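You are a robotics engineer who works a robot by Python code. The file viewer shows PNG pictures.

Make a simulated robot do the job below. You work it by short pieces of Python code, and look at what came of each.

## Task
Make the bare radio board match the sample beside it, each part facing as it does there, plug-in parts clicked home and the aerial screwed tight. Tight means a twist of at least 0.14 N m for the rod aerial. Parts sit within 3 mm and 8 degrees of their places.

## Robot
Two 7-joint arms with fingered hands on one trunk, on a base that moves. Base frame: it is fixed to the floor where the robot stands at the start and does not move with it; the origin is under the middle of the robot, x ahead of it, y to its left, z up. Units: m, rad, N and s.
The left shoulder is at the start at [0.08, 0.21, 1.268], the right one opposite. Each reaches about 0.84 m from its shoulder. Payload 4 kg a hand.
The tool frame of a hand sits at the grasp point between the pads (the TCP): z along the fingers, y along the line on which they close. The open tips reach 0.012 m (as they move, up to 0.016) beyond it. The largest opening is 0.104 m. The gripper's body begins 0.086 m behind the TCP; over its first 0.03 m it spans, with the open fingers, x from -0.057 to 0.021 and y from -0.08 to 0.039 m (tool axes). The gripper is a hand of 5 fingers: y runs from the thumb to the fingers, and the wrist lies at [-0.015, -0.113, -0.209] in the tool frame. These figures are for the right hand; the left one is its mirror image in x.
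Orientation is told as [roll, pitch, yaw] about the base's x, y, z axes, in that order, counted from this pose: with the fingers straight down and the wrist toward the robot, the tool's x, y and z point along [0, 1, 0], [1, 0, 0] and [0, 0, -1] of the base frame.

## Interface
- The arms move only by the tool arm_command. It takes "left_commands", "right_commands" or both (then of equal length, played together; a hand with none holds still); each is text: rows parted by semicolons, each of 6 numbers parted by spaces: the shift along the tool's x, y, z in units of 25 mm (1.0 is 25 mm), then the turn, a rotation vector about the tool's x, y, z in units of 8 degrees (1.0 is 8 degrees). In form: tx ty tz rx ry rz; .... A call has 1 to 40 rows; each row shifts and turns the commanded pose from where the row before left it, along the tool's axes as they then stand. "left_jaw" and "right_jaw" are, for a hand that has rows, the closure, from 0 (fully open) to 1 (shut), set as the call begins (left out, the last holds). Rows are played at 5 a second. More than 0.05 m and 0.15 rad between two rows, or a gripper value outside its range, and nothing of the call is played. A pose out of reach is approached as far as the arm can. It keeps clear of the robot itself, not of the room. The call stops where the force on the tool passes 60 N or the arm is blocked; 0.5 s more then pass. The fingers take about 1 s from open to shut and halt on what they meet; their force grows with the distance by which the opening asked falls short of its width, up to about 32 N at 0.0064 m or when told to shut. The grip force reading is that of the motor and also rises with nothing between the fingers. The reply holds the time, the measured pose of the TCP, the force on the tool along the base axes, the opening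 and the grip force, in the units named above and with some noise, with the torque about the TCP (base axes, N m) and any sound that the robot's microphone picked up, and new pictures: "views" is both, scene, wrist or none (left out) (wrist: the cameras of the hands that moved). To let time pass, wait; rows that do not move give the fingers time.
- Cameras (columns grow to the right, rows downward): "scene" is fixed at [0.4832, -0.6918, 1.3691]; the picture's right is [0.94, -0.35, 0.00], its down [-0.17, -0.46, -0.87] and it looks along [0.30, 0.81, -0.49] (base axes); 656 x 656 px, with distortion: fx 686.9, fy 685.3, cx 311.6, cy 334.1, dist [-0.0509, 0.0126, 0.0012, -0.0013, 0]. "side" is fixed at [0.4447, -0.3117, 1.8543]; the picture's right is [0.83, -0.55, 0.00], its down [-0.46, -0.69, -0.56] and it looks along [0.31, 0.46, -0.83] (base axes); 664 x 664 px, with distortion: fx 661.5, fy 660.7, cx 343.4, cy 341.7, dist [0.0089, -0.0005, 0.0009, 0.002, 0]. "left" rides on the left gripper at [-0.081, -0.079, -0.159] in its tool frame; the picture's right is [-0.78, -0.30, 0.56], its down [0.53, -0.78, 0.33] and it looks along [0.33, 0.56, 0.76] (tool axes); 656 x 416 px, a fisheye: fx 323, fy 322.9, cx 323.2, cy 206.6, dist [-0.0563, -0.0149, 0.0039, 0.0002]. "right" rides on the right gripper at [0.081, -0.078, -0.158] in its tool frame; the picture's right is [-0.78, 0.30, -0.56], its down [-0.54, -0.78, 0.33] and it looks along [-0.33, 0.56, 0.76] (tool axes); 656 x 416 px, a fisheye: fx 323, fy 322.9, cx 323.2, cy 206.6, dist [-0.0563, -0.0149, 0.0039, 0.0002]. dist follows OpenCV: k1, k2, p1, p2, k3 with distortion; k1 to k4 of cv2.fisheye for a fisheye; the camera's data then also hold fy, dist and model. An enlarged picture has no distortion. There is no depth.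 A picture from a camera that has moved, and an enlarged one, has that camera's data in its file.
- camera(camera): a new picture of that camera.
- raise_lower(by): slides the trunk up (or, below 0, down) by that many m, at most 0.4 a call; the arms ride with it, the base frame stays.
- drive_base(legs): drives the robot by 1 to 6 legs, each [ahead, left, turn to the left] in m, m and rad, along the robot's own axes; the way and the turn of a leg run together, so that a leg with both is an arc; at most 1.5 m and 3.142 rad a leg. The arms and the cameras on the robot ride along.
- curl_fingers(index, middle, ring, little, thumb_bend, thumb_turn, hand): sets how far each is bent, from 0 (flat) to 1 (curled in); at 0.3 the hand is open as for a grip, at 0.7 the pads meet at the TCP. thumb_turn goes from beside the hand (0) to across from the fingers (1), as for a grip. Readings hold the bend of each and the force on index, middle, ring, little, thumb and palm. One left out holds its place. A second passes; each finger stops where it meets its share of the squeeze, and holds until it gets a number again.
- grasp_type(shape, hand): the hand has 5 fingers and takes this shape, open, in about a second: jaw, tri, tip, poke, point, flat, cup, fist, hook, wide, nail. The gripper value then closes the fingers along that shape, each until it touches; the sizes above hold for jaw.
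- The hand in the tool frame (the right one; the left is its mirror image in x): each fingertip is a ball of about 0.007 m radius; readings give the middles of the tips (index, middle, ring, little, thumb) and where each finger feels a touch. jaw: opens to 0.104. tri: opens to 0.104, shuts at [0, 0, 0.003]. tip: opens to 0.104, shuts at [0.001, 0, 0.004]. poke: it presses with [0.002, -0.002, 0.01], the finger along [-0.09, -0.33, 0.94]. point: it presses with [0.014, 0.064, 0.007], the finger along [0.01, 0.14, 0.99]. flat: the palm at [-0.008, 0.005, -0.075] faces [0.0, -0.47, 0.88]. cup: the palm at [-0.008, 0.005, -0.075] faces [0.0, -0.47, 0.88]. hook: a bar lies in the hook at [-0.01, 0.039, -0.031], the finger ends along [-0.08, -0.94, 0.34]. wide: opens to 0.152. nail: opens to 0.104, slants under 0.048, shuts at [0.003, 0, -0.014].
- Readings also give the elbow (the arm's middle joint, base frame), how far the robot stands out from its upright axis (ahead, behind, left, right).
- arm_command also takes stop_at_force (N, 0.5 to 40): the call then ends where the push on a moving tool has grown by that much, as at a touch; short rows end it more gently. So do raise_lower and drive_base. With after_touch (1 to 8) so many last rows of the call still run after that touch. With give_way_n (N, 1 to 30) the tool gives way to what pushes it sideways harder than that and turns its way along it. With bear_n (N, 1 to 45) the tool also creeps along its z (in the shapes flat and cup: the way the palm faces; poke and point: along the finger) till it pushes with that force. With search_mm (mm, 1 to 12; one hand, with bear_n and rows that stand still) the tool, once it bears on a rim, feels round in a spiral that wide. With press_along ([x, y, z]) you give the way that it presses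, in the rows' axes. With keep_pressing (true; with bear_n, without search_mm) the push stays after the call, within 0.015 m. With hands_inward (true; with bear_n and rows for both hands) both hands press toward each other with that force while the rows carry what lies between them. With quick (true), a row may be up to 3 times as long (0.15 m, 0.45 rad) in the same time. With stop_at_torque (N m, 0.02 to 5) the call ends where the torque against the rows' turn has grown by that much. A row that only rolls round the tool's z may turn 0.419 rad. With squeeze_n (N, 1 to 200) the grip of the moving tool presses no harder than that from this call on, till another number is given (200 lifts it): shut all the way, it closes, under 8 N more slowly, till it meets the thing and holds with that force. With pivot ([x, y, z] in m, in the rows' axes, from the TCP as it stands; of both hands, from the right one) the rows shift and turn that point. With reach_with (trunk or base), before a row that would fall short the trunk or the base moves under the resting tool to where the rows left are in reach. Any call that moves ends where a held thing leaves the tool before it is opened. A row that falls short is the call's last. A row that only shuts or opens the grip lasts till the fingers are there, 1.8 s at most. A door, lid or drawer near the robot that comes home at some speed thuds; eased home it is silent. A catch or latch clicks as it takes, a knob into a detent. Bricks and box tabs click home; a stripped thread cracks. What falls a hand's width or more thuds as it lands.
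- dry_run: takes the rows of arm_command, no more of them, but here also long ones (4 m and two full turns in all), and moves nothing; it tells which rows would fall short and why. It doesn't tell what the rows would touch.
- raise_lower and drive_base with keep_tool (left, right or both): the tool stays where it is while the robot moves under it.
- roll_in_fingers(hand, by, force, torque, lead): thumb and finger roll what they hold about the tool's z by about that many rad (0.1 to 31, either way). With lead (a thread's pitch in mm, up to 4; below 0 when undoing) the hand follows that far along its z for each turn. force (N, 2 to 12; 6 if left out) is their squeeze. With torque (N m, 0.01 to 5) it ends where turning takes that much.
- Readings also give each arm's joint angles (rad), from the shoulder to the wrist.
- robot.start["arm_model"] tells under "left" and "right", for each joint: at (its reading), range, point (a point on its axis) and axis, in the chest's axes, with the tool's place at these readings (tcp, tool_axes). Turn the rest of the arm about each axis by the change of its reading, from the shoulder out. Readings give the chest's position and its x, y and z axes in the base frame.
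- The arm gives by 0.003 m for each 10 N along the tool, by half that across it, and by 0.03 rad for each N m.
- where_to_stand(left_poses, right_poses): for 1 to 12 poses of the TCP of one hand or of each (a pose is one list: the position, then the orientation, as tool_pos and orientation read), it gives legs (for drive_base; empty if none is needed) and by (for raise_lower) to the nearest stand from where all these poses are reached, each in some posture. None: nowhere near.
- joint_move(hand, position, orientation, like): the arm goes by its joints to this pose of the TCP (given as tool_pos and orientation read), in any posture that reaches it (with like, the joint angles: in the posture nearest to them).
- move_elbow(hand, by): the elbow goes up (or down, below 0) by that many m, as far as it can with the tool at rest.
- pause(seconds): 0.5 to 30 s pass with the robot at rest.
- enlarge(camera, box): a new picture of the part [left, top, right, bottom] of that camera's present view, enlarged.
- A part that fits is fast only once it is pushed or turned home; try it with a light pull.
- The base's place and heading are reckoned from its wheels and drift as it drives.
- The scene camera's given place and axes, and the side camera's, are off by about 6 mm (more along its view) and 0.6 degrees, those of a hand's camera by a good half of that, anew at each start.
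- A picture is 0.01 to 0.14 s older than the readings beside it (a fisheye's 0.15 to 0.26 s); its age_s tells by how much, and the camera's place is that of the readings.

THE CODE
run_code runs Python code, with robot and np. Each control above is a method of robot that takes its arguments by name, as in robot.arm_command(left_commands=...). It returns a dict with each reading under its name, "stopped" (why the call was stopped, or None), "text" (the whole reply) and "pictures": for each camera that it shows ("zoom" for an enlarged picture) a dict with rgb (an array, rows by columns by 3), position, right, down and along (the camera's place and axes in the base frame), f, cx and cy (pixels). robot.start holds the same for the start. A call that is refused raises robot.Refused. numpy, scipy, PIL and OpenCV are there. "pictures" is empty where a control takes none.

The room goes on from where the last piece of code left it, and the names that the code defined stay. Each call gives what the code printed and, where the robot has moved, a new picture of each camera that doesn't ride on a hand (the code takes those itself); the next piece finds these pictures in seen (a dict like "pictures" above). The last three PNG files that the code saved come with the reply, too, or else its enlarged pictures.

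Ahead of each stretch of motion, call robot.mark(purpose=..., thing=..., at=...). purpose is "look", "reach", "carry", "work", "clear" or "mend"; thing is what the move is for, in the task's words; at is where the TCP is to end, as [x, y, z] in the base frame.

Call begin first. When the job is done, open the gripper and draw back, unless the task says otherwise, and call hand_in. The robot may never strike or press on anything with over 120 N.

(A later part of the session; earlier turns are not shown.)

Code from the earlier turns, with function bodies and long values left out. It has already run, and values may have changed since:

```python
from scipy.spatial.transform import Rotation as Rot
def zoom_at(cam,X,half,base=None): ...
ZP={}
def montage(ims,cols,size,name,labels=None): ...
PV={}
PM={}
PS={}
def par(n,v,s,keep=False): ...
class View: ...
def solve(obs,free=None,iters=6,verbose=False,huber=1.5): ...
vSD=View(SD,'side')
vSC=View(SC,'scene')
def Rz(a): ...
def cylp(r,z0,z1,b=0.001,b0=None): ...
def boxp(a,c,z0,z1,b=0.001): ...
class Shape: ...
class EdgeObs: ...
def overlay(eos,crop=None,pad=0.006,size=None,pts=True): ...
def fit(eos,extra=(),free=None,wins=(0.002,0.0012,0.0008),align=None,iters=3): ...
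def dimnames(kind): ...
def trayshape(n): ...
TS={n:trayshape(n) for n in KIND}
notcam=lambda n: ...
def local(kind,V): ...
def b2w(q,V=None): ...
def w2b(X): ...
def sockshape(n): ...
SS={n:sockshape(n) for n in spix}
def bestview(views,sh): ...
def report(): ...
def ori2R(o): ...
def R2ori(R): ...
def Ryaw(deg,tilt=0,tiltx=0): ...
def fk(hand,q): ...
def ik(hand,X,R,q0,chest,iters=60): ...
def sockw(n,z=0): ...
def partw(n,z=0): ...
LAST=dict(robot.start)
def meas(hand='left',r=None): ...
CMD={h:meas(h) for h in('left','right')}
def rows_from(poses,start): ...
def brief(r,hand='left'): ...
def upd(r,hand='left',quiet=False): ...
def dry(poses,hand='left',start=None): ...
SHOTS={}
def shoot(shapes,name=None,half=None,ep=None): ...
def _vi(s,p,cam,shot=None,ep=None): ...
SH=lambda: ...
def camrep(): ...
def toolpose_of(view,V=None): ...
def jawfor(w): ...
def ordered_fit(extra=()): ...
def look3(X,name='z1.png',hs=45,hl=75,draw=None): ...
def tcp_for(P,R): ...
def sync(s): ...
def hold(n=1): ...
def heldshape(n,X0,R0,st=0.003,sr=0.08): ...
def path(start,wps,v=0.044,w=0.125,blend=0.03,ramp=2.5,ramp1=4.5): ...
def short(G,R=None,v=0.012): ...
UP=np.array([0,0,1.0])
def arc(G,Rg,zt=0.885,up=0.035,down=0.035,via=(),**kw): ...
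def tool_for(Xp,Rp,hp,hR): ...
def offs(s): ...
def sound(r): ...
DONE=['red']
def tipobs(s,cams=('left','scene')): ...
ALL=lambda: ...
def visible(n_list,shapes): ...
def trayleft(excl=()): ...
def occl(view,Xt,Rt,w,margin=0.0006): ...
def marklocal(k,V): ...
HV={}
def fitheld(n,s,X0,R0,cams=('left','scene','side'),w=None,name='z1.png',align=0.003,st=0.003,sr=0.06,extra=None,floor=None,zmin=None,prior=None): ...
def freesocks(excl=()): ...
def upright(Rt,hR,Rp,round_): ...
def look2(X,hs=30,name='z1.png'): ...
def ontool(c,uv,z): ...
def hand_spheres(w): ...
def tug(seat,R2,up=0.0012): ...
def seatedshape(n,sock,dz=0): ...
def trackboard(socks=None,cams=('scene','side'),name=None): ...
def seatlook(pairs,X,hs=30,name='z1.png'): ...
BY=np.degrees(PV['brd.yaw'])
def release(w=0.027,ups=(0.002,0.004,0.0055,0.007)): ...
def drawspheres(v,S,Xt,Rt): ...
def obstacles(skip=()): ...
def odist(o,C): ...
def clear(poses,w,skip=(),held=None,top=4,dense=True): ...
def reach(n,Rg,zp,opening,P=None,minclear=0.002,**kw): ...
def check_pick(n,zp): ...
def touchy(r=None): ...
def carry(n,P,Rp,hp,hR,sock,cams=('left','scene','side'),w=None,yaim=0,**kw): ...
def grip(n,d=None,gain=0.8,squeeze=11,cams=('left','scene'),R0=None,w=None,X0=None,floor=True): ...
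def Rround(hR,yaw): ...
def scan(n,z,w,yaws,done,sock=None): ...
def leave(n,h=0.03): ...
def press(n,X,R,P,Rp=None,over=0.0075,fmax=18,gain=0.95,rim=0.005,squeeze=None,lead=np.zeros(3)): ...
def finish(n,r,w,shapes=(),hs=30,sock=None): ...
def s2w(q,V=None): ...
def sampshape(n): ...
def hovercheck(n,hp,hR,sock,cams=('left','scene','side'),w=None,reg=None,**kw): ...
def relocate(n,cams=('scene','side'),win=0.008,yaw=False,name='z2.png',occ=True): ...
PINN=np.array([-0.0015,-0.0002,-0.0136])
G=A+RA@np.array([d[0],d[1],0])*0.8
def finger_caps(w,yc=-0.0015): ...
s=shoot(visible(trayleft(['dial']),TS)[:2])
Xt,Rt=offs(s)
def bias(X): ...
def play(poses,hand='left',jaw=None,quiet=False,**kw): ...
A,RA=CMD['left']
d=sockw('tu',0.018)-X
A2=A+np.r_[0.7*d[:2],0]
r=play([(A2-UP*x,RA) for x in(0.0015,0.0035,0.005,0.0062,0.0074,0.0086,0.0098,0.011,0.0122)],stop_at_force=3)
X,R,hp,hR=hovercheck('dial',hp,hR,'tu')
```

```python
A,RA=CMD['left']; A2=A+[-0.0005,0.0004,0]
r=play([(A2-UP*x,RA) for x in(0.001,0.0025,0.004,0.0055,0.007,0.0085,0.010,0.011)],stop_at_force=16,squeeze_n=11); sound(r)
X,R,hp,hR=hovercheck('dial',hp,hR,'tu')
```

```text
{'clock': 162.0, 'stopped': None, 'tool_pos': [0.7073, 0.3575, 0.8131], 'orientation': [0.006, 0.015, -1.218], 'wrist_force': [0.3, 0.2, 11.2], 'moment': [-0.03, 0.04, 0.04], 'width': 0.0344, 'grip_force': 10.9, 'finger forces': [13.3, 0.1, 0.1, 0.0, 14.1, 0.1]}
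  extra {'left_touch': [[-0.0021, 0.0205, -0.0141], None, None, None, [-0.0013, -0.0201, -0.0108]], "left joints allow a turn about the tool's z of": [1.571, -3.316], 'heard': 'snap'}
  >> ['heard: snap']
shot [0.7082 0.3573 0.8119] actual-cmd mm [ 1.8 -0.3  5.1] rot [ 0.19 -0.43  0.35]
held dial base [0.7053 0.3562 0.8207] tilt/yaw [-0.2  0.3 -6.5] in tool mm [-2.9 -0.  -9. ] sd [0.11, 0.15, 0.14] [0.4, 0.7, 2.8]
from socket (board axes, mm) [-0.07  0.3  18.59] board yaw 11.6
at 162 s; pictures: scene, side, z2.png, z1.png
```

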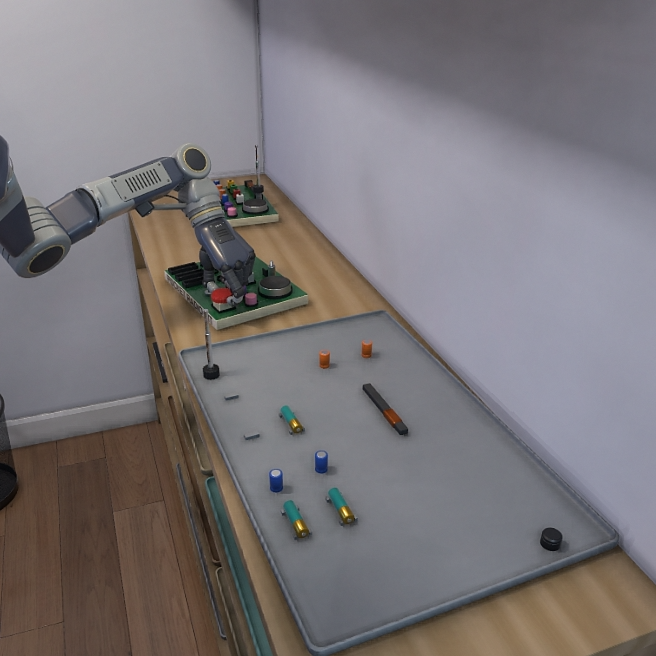

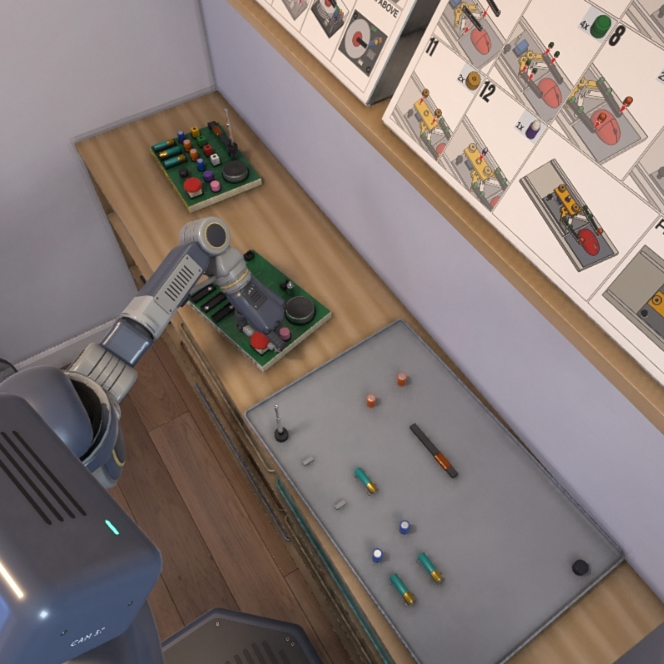

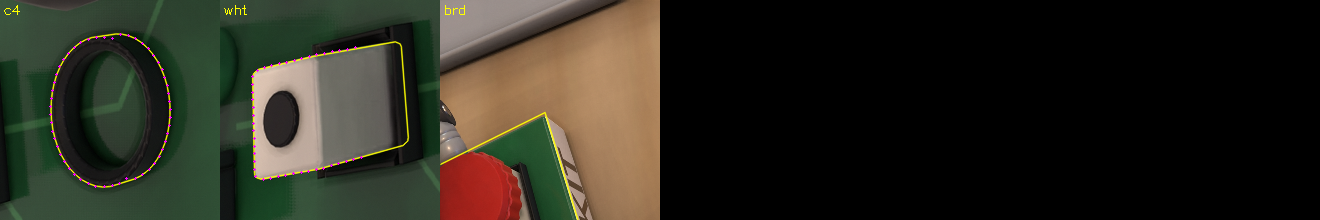

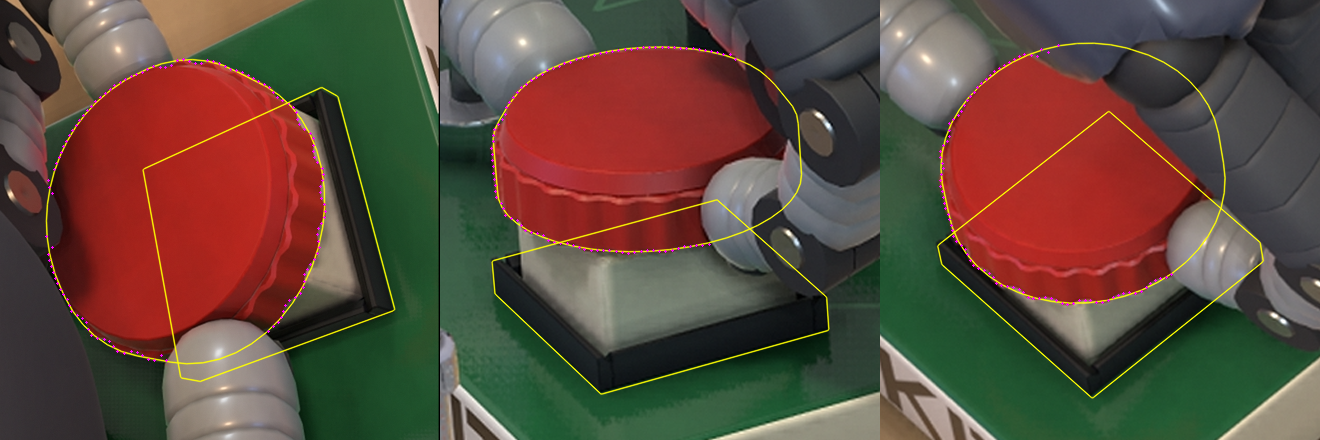

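```python
robot.mark(purpose='clear',thing='red dial',at=(CMD['left'][0]+UP*0.007).round(4).tolist())
r=release(0.047,ups=(0.003,0.005,0.006,0.007))
if not r.get('heard'): DONE.append('dial')
def tcpn(P,R): return np.asarray(P)-R@PINN
fy=np.degrees(PV['fer.yaw']); print('ferrite',partw('fer'),fy,PV['fer.h'],PV['fer.a'],PV['fer.t'])
Rg=Ryaw(fy+90); G=tcpn(partw('fer',0.0125),Rg)
Pm=np.array([0.81,0.03,PV['tray.z']])
for y1 in(-84,-100,96,80):
    y2=y1+180 if y1<0 else y1-180
    R1,R2=Ryaw(y1),Ryaw(y2); G1=tcpn(Pm+UP*0.008,R1); G2=tcpn(Pm+UP*0.008,R2); Gm=tcpn(Pm+UP*0.04,Ryaw((y1+y2)/2))
    seq=[(CMD['left'][0]+UP*0.04,CMD['left'][1]),(G+UP*0.05,Rg),(G,Rg),(G1+UP*0.02,Ryaw((fy+90+y1)/2)),(G1,R1),(Gm,Ryaw((y1+y2)/2)),(G2,R2),(G2+UP*0.06,Ryaw((y2+BY)/2))]
    r=robot.dry_run(left_commands=rows_from(seq,CMD['left'])); print(y1,y2,r['text'].split('\n')[0][:400])
# where the bar's ends and the batteries sit on the sample
par('so.fer',0,0.003); par('so.bat',0,0.002)
shf=Shape('fer',lambda V:s2w(local('fer',V)@Rz(np.pi/2).T+[0.0705,0.0487+V['so.fer'],V['z0.fer']],V),['so.fer','z0.fer'])
shb=[Shape('bat',lambda V,k=k,sg=sg:s2w(local('bat',V)+[V['s_'+k+'.x']+sg*V['so.bat'],V['s_'+k+'.y'],V['z0.bat']],V),['so.bat','z0.bat']) for k,sg in(('h1',1),('h2',-1),('h3',1))]
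vs=[View(zoom_at(c,s2w(q),30,b.cal()),c) for c,b in(('side',vSD),('scene',vSC)) for q in([-0.06,0.065,0.01],[0.07,0.06,0.01])]
es=[EdgeObs(v,sh,keep=lambda p,N,X:X[:,2]>PV['brd.z']+0.009) for v in vs[0::2] for sh in shb]+[EdgeObs(v,shf,keep=lambda p,N,X:X[:,2]>PV['brd.z']+0.009) for v in vs[1::2]]
fit(es,free=['so.fer','so.bat','z0.fer','z0.bat'],wins=(0.001,0.0007)); print([round(PV[a]*1e3,2) for a in['so.fer','so.bat','z0.fer','z0.bat']])
montage([overlay([e for e in es if e.v is v],pts=False) for v in vs],2,600,'z1.png')
```

```text
released 0.0453 [0.0, 0.0, 0.1, 0.1, 0.0, 0.0] [-1.7, 0.8, 0.4] [0.707, 0.3581, 0.814] HEARD None 163.3
ferrite [0.8487 0.0068 0.7855] -88.56150829433163 0.11734414130905417 0.01267848942221789 0.008515222282916252
-84 96 every row is in reach
-100 80 every row is in reach
96 -84 every row is in reach
80 -100 every row is in reach
[np.float64(0.94), np.float64(-0.91), np.float64(6.22), np.float64(2.07)]
at 163 s; pictures: scene, side, z1.png
```

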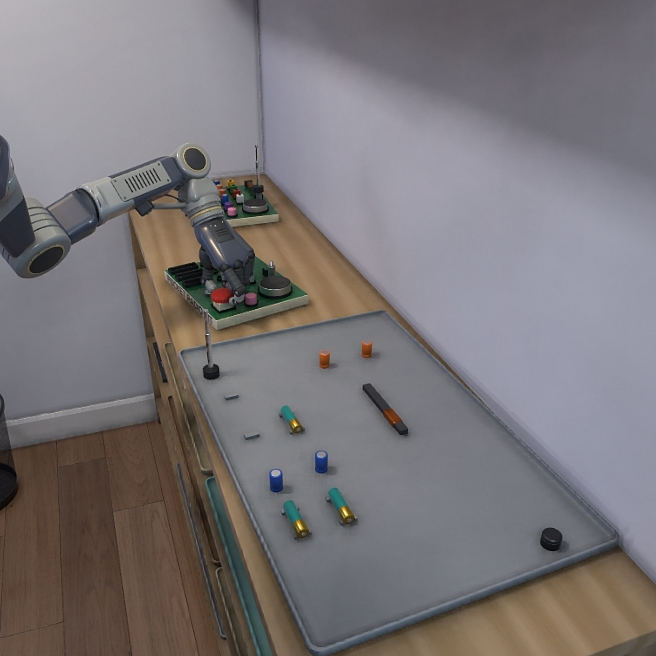

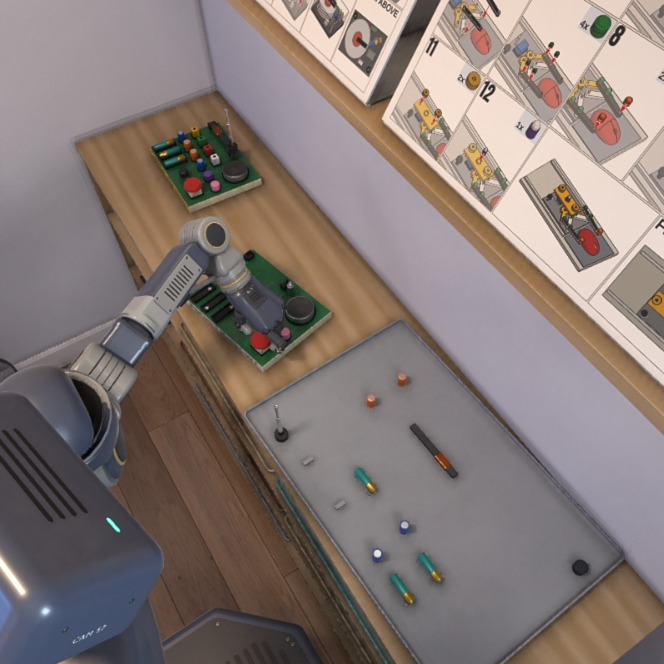

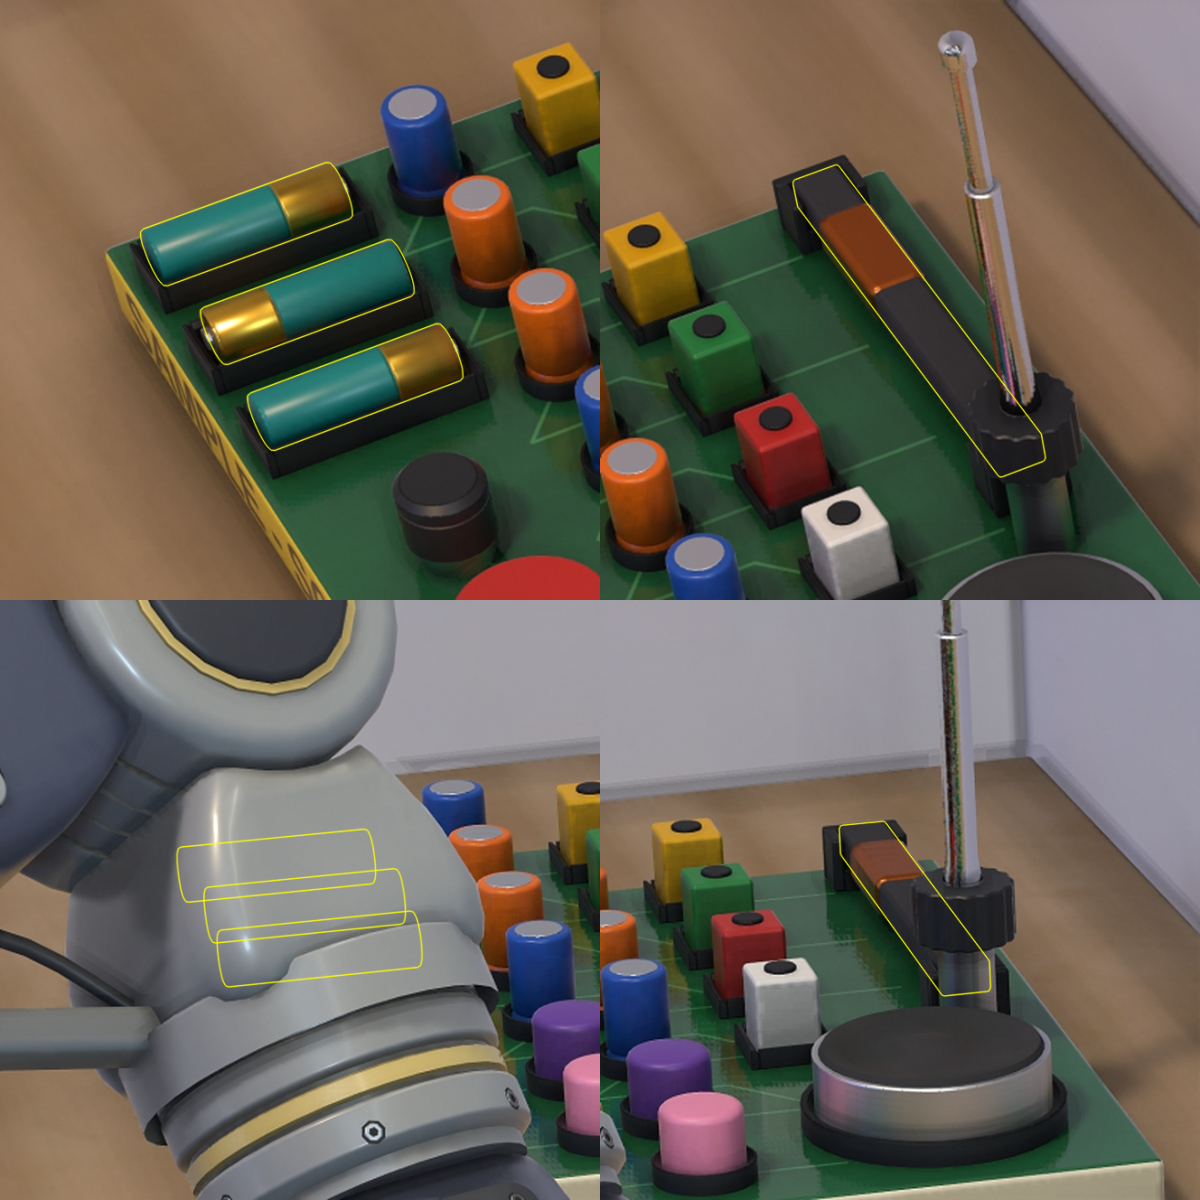

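```python
def bias(X): return np.array([0.0005,0,0.0005])
leave('dial',0.024)
Rg=Ryaw(fy+90); G=tcpn(partw('fer',0.0135),Rg); G=G-bias(G)
pp=arc(G,Rg,up=0.01,zt=0.86,down=0.03); print(len(pp),clear(pp[1:],0.024,skip=['fer']))
robot.mark(purpose='reach',thing='ferrite bar',at=(G-UP*0.005).round(4).tolist())
r=play(pp+pp[-1:],jaw=jawfor(0.024)); sound(r); print(r['left_fingertips'][0],r['left_fingertips'][4],r['left_elbow'])
s=shoot(visible(trayleft(['fer']),TS)[:3]); es=list(SHOTS[s]['eo'].values()); print([e.sh.name for e in es])
v=SHOTS[s]['view']; Xt,Rt=toolpose_of(v)
ferend=lambda sg:partw('fer',0.004)+Rz(PV['fer.yaw'])@[sg*0.045,0,0]
e=EdgeObs(View(zoom_at('left',ferend(0.6),95,v.cal()),'left',s),TS['fer']); e.keep=lambda p,N,X:(v.proj(X)[:,0]>365)
es.append(e); SHOTS[s]['eo']['own']=e
fit(es,free=lambda a:a.startswith(s+'.'),align=0.003); Xt,Rt=offs(s)
print('bar in tool',Rt.T@(partw('fer')-Xt)*1e3)
montage([overlay([e]),v.p['rgb']],2,656,'z1.png')
```

```text
left dial heard None
15 dial 24.4, tun 36.2, pink 48.8, pur 54.6
{'clock': 168.3, 'stopped': None, 'tool_pos': [0.8497, 0.0079, 0.7816], 'orientation': [0.004, -0.002, 0.026], 'wrist_force': [0.8, -0.6, -0.1], 'moment': [0.03, 0.02, 0.01], 'width': 0.0246, 'grip_force': 0.0, 'finger forces': [0.0, 0.1, 0.0, 0.1, 0.0, 0.0]}
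  extra {"left joints allow a turn about the tool's z of": [2.269, -1.92]}
  >> []
[-0.003, 0.0206, -0.0146] [-0.0023, -0.0206, -0.015] [0.4897, 0.1842, 0.9272]
[]
shot [0.8499 0.0091 0.7824] actual-cmd mm [ 1.5  0.8 -2.5] rot [ 0.25 -0.16  0.12]
bar in tool [-2.2243 -1.202  -3.1187]
at 168 s; pictures: scene, side, z1.png
```

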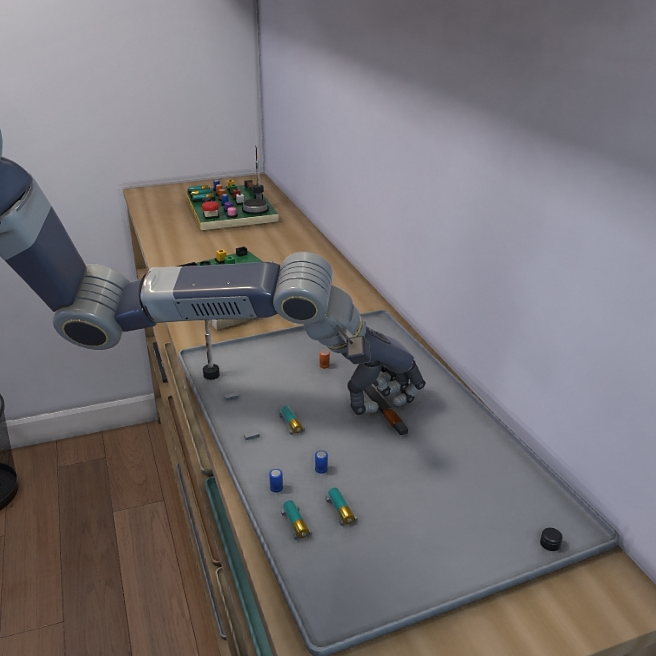

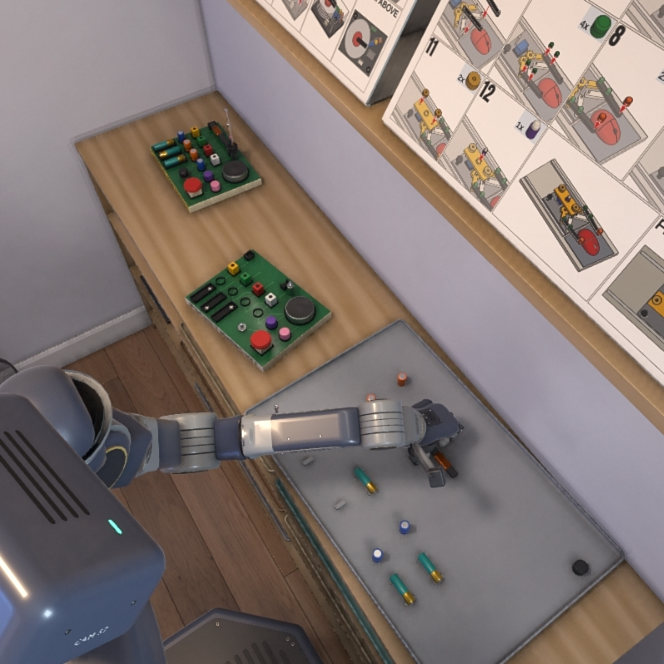

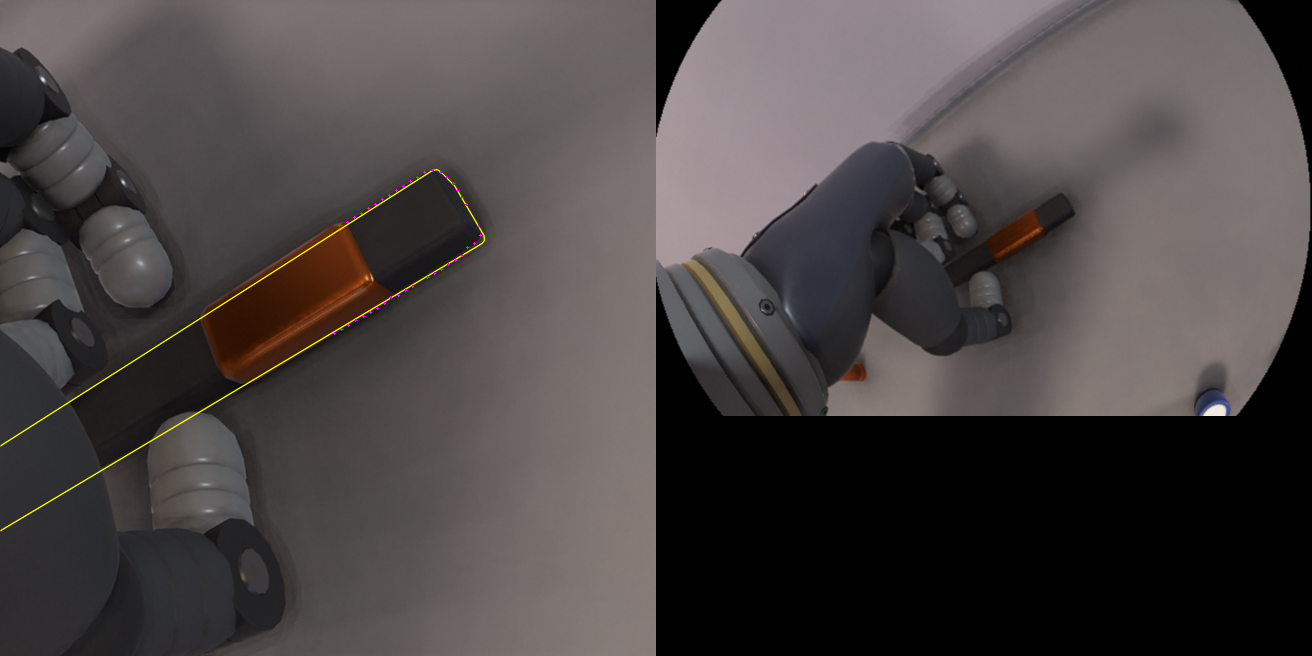

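```python
CMD['left']=((Xt+meas()[0])/2,CMD['left'][1])
def bias(X): return np.zeros(3)
A,RA=CMD['left']; A=A+[-0.0006,0,0]
r=play([(A-UP*x,RA) for x in np.arange(0.0015,0.0076,0.0015)],stop_at_force=2.5,quiet=True); print(r['stopped'],r['left_tool_pos'],r['left_finger forces'])
r=play(hold(2),jaw=1.0,squeeze_n=10,bear_n=3); sound(r); print(r['left_fingertips'][0],r['left_fingertips'][4])
A,RA=CMD['left']
robot.mark(purpose='carry',thing='ferrite bar',at=[0.825,0.02,0.779])
r=play([(A+UP*x,RA) for x in(0.004,0.010,0.016)]); sound(r)
def ferfit(s,X0,R0,cams=('scene','side','left'),free_len=False,name='z1.png',zmin=None,sr=0.05,st=0.003,extra=(),align=0.003):
    """fit the whole bar; zooms on both ends"""
    Xt,Rt=toolpose_of(SHOTS[s]['view']); sh0=heldshape('fer',X0,R0,st,sr); PS['H.r0']=min(sr,0.04)
    def fn(V): X,R=sh0.pose(V); return boxp(V['fer.h'],V['fer.b'],0,V['fer.t2'],0.0008)@R.T+X
    par('fer.b',0.012,0.001,True); par('fer.t2',0.008,0.001,True)
    sh=Shape('fer',fn,sh0.names+['fer.h','fer.b','fer.t2']); es=[]; S=hand_spheres(0.0125); C=S[:,:3]@Rt.T+Xt
    for cam in cams:
        base={'left':SHOTS[s]['view'],'scene':vSC,'side':vSD}[cam]
        for sg in(-1,1):
            c=X0+R0@[sg*0.04,0,0.004]
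            if cam=='left' and (Rt.T@(c-Xt))[0]>0: continue
            key=('fer',s,cam,sg)
            if key not in HV: HV[key]=View(zoom_at(cam,c,80 if cam=='left' else 34,base.cal()),cam,s if cam=='left' else None)
            v=HV[key]; o=v.pose()[1]
            def keep(p,N,X,o=o,sg=sg):
                d=X-o; L=np.linalg.norm(d,axis=1); d=d/L[:,None]; t=np.minimum((C-o)@d.T,L[None]-0.004)
                dist=np.linalg.norm(o+t[...,None]*d[None]-C[:,None],axis=-1); u=(X-X0)@R0[:,0]
                return (dist>S[:,3:]-0.001).all(0)&((u<0.006)|(u>0.043))&(u*sg>-0.01)&((X[:,2]>zmin) if zmin else True)
            es.append(EdgeObs(v,sh,keep=keep,step=0.001,minG=0.6))
    ex=[e for k,e in SHOTS[s]['eo'].items() if len(e.I) and e.sh.name!='fer']
    fr=lambda a:a.startswith('H.') or a.startswith(s+'.') or (free_len and a in('fer.h','fer.b','fer.t2'))
    for e in es: e.align(align); e.robust0=False; e.find(0.0012)
    solve(es+ex,fr,3)
    for e in es: e.robust0=True
    sd=fit(es,ex,free=fr,wins=(0.0012,0.0008,0.0006)); X,R=sh0.pose(PV); Xt,Rt=toolpose_of(SHOTS[s]['view'])
    montage([overlay([e]+[EdgeObs(e.v,x) for x in extra]) for e in es],3,500,name)
    print('bar centre',X,'roll,pitch,yaw',np.degrees(Rot.from_matrix(R).as_euler('xyz')).round(2),'in tool',(Rt.T@(X-Xt)*1e3).round(1),'dims',[float(round(PV[a]*1e3,2)) for a in('fer.h','fer.b','fer.t2')],'sd',[float(round(sd[f'H.t{i}']*1e3,2)) for i in range(3)])
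    return X,R,Rt.T@(X-Xt),Rt.T@R
s=shoot([]); Xt,Rt=offs(s)
X,R,hp,hR=ferfit(s,Xt+Rt@np.array([-0.0022,-0.0005,-0.0068]),Rz(PV['fer.yaw']),free_len=True)
```

```text
stopped in row 5 (left hand): the force on the tool changed by as much as was asked; the commanded pose now lies on the row's line, as far along as the tool got [0.848, 0.0076, 0.7788] [1.3, 0.0, 0.0, 0.1, 0.1, 0.0]
{'clock': 172.2, 'stopped': None, 'tool_pos': [0.8482, 0.0082, 0.7786], 'orientation': [0.002, -0.004, 0.026], 'wrist_force': [0.1, -0.6, 4.8], 'moment': [-0.03, -0.07, -0.04], 'width': 0.0086, 'grip_force': 9.7, 'finger forces': [11.9, 0.0, 0.1, 0.1, 9.2, 0.0]}
  extra {'left_mean force': [-0.07, -0.54, 3.99], 'left_touch': [[-0.0018, 0.0084, -0.009], None, None, None, [-0.0009, -0.0082, -0.0116]], 'right_mean force': [0.01, -0.12, -0.02], "left joints allow a turn about the tool's z of": [2.094, -1.92]}
  >> []
[-0.0041, 0.0099, -0.014] [-0.0032, -0.0148, -0.0148]
{'clock': 173.2, 'stopped': None, 'tool_pos': [0.8476, 0.0093, 0.7934], 'orientation': [0.002, -0.003, 0.025], 'wrist_force': [0.6, 1.1, -0.8], 'moment': [0.03, 0.01, -0.01], 'width': 0.0073, 'grip_force': 9.8, 'finger forces': [7.8, 0.0, 0.1, 0.0, 7.8, 0.0]}
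  extra {'left_touch': [[-0.0017, 0.0047, -0.01], None, None, None, [-0.0009, -0.0072, -0.0121]], "left joints allow a turn about the tool's z of": [2.269, -2.094]}
  >> []
shot [0.8474 0.0095 0.7936] actual-cmd mm [-1.8  1.  -1.2] rot [ 0.38 -0.07  0.1 ]
bar centre [0.8462 0.0077 0.8015] roll,pitch,yaw [ -1.87   1.73 -88.71] in tool [-1.7 -1.2 -7.8] dims [122.78, 12.14, 8.28] sd [0.28, 2.57, 0.52]
at 173 s; pictures: scene, side, z1.png
```

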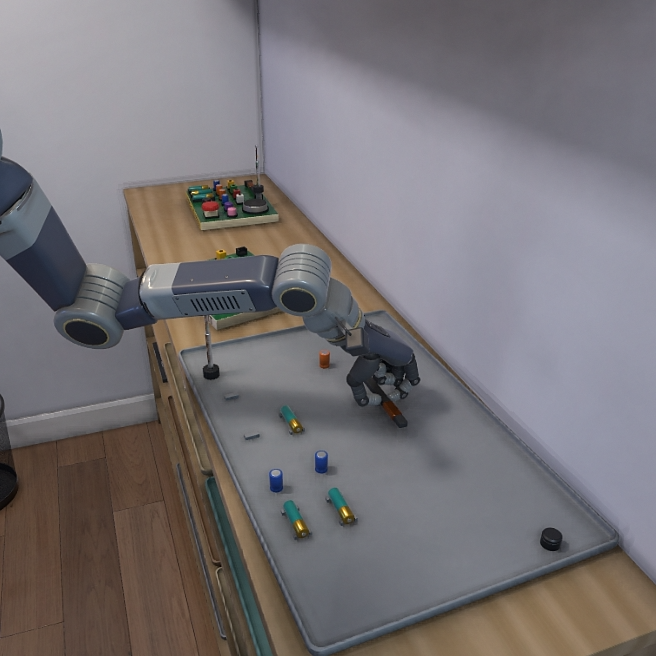

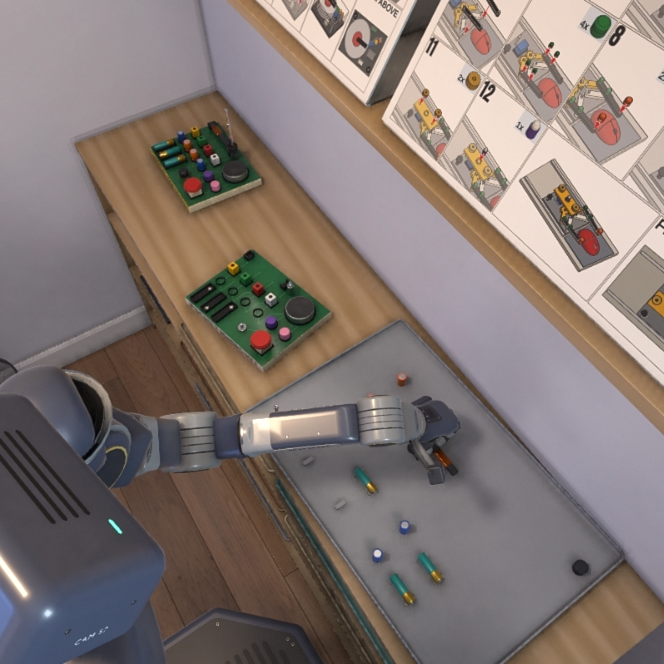

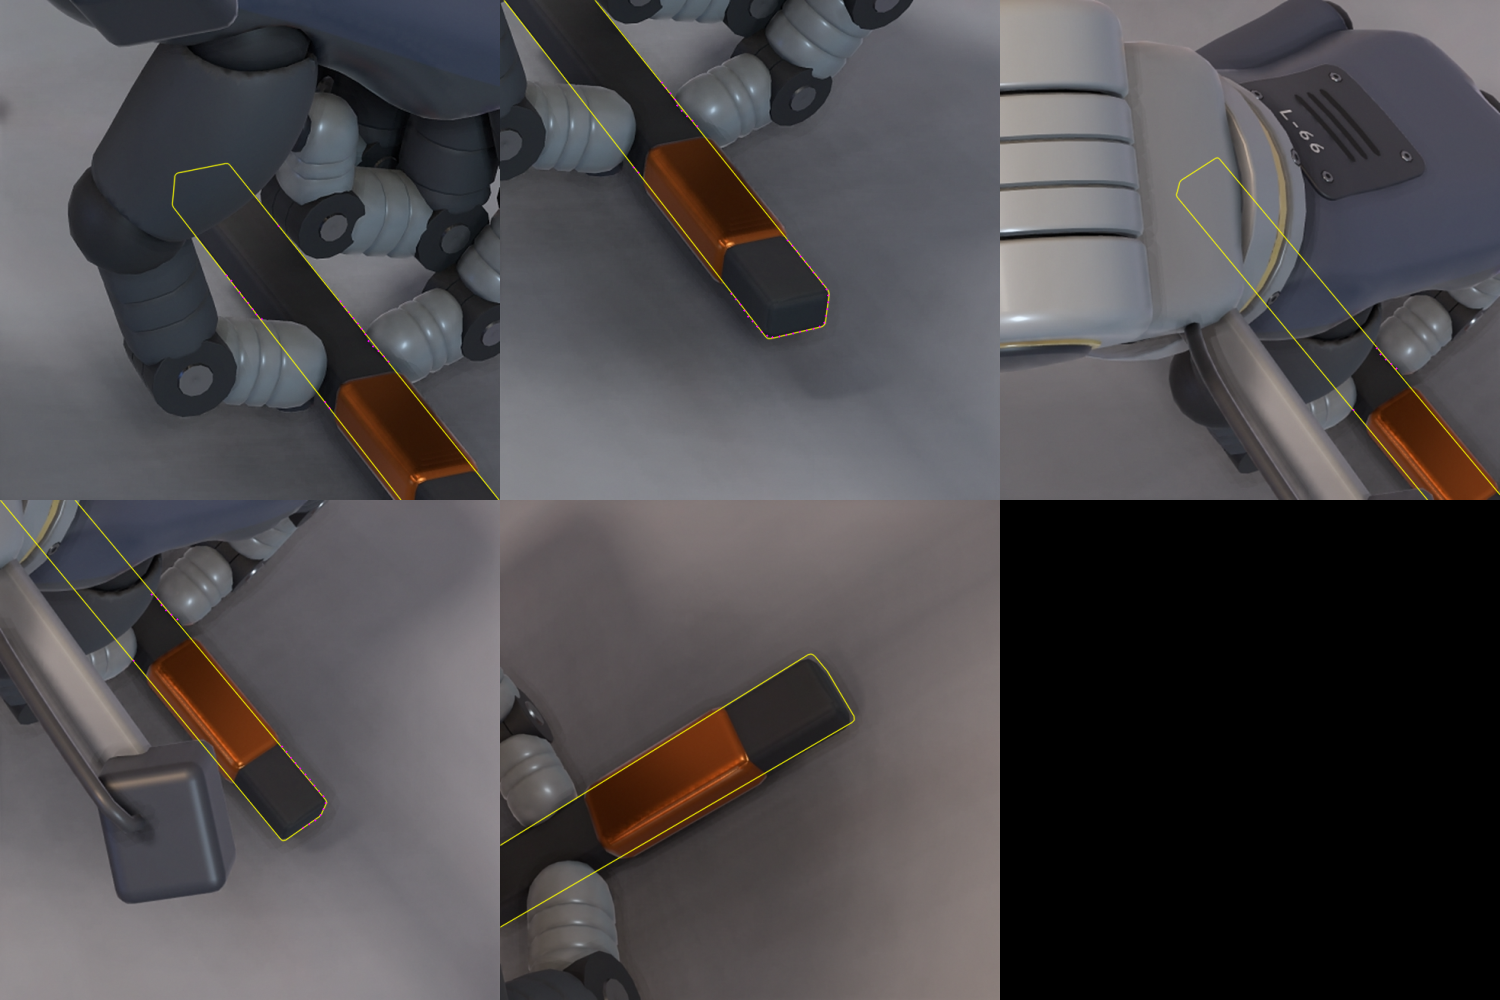

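```python
PV['fer.h']=PM['fer.h']=0.119
CMD['left']=((Xt+meas()[0])/2,CMD['left'][1]); A,RA=CMD['left']
R1=Ryaw(-92); G1=tcpn(np.array([0.825,0.02,PV['tray.z']+0.0105]),R1)
pp=path(CMD['left'],[(G1+UP*0.009,R1),(G1,R1)],blend=0.006,w=0.14,ramp=2,ramp1=3); print(len(pp),clear(pp,0.0125,skip=['fer']),G1)
r=play(pp); sound(r)
A,RA=CMD['left']
r=play([(A-UP*x,RA) for x in np.arange(0.0015,0.0076,0.0015)],stop_at_force=2); sound(r)
if r['stopped']:
    robot.mark(purpose='clear',thing='ferrite bar',at=CMD['left'][0].round(4).tolist())
    r=release(0.024,ups=(0.0005,0.001,0.002))
    PV['fer.x'],PV['fer.y']=0.825,0.02; PV['fer.yaw']=PM['fer.yaw']=np.radians(fy-92-(fy+90))
```

```text
15 or1 68.5, bat1 79.5, or2 86.4, wall 94.0 [0.8265 0.0197 0.7824]
{'clock': 176.7, 'stopped': None, 'tool_pos': [0.8267, 0.0199, 0.7827], 'orientation': [-0.004, 0.002, -1.603], 'wrist_force': [-0.5, -0.4, -0.6], 'moment': [-0.02, -0.02, 0.02], 'width': 0.0076, 'grip_force': 10.4, 'finger forces': [7.9, 0.1, 0.0, 0.0, 8.0, 0.1]}
  extra {'left_touch': [[-0.0022, 0.005, -0.0107], None, None, None, [-0.0023, -0.0081, -0.0139]], "left joints allow a turn about the tool's z of": [0.873, -4.014]}
  >> []
{'clock': 178.0, 'stopped': "stopped in row 4 (left hand): the force on the tool changed by as much as was asked; the commanded pose now lies on the row's line, as far along as the tool got", 'tool_pos': [0.8282, 0.0184, 0.779], 'orientation': [-0.004, 0.002, -1.603], 'wrist_force': [0.0, 0.4, 0.0], 'moment': [-0.01, 0.04, -0.01], 'width': 0.008, 'grip_force': 9.6, 'finger forces': [9.0, 0.0, 0.0, 0.1, 8.9, 0.0]}
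  extra {'left_touch': [[-0.0019, 0.005, -0.0095], None, None, None, [-0.0021, -0.0086, -0.0129]], "left joints allow a turn about the tool's z of": [0.873, -3.84], 'stopped in row 4 (left hand)': "the force on the tool changed by as much as was asked; the commanded pose now lies on the row's line, as far along as the tool got"}
  >> ["stopped in row 4 (left hand): the force on the tool changed by as much as was asked; the commanded pose now lies on the row's line, as far along as the tool got"]
released 0.0233 [0.0, 0.1, 0.0, 0.0, 0.0, 0.0] [0.1, 0.0, -0.2] [0.8277, 0.0187, 0.782] HEARD None 179.8
at 180 s; pictures: scene, side
```

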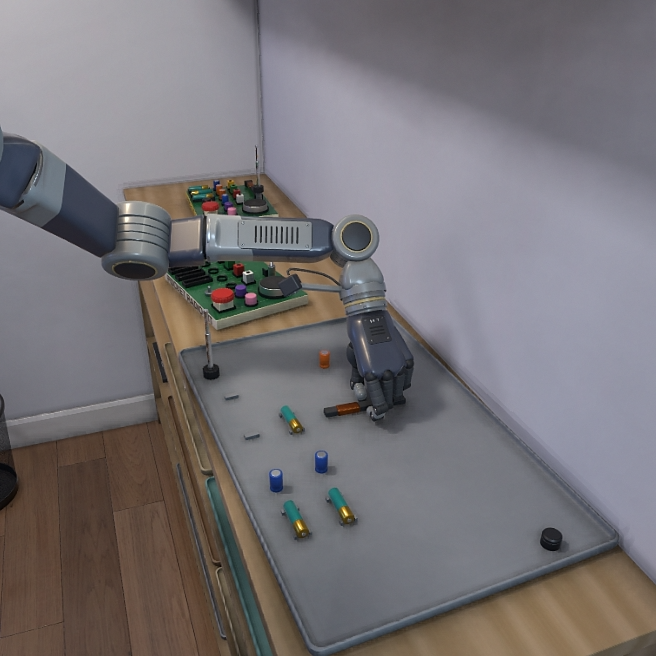

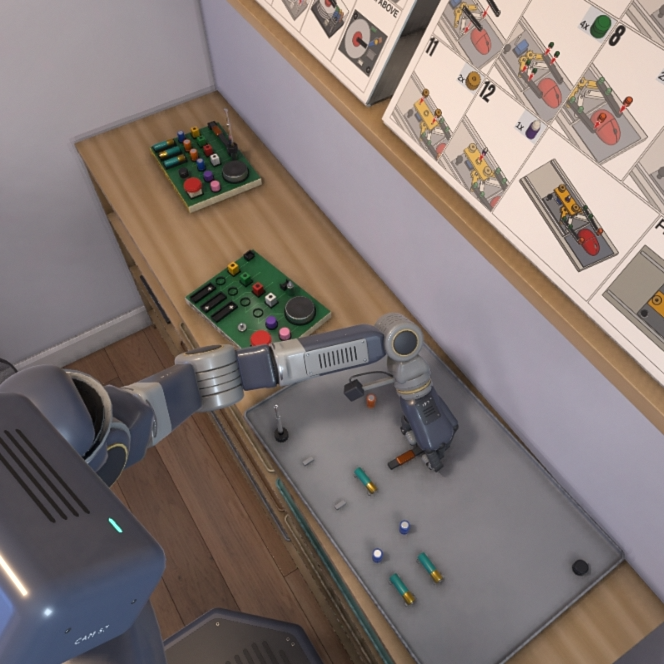

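```python
par('f0.x',0.8487,0.003);par('f0.y',0.0068,0.003);par('f0.yaw',np.radians(fy),0.02);par('f0.z',0.0003,0.0005)
PV['fer.b']=0.012;PV['fer.t2']=0.008
shf=Shape('fer',lambda V:boxp(V['fer.h'],V['fer.b'],0,V['fer.t2'],0.0008)@Rz(V['f0.yaw']).T+[V['f0.x'],V['f0.y'],V['tray.z']+V['f0.z']],['f0.x','f0.y','f0.yaw','f0.z','fer.h','fer.b','fer.t2'])
def kp(p,N,X): u=-(X[:,1]-0.0068); return ((u<0.006)|(u>0.043))
es=[EdgeObs(View(ZP[n,c],c),shf,keep=kp,step=0.0008) for n in('ferA','ferB') for c in('side','scene')]
for e in es: e.keep=lambda p,N,X,e=e:kp(p,N,X)
fit(es,free=shf.names,wins=(0.001,0.0007,0.0005)); print([round(PV[a],4) for a in shf.names])
montage([overlay([e]) for e in es],2,600,'z1.png')
zs=[zoom_at('side',sockw('f1',0.008),18,vSD.cal()),zoom_at('side',sockw('f2',0.008),18,vSD.cal()),zoom_at('scene',sockw('f1',0.008),18,vSC.cal())]
shp=lambda dy:Shape('fer',lambda V:b2w(boxp(V['fer.b'],V['fer.h'],0.006,0.006+V['fer.t2'],0.0008)+[0.0705,0.0487+dy,0]),[])
montage([overlay([EdgeObs(View(z,c),shp(0)),EdgeObs(View(z,c),SS[k])]) for z,c,k in zip(zs,['side','side','scene'],['f1','f2','f1'])],3,560,'z2.png')
s=shoot([]); Xt,Rt=offs(s)
X,R,_,_=ferfit(s,partw('fer')+[0.002,0,0],Rz(PV['fer.yaw']),cams=('scene','side'),name='z3.png',sr=0.03)
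```

```text
[np.float64(0.8485), np.float64(0.0064), np.float64(-1.546), np.float64(0.0006), np.float64(0.1177), np.float64(0.0124), np.float64(0.0082)]
shot [0.8293 0.0186 0.7834] actual-cmd mm [ 2.8 -1.2  2.4] rot [0.05 0.1  0.1 ]
bar centre [0.8244 0.02   0.7868] roll,pitch,yaw [ -0.26  -0.63 176.47] in tool [-4.9 -1.2 -3.4] dims [117.72, 12.44, 8.22] sd [0.13, 0.14, 0.15]
at 180 s; pictures: z1.png, z2.png, z3.png
```

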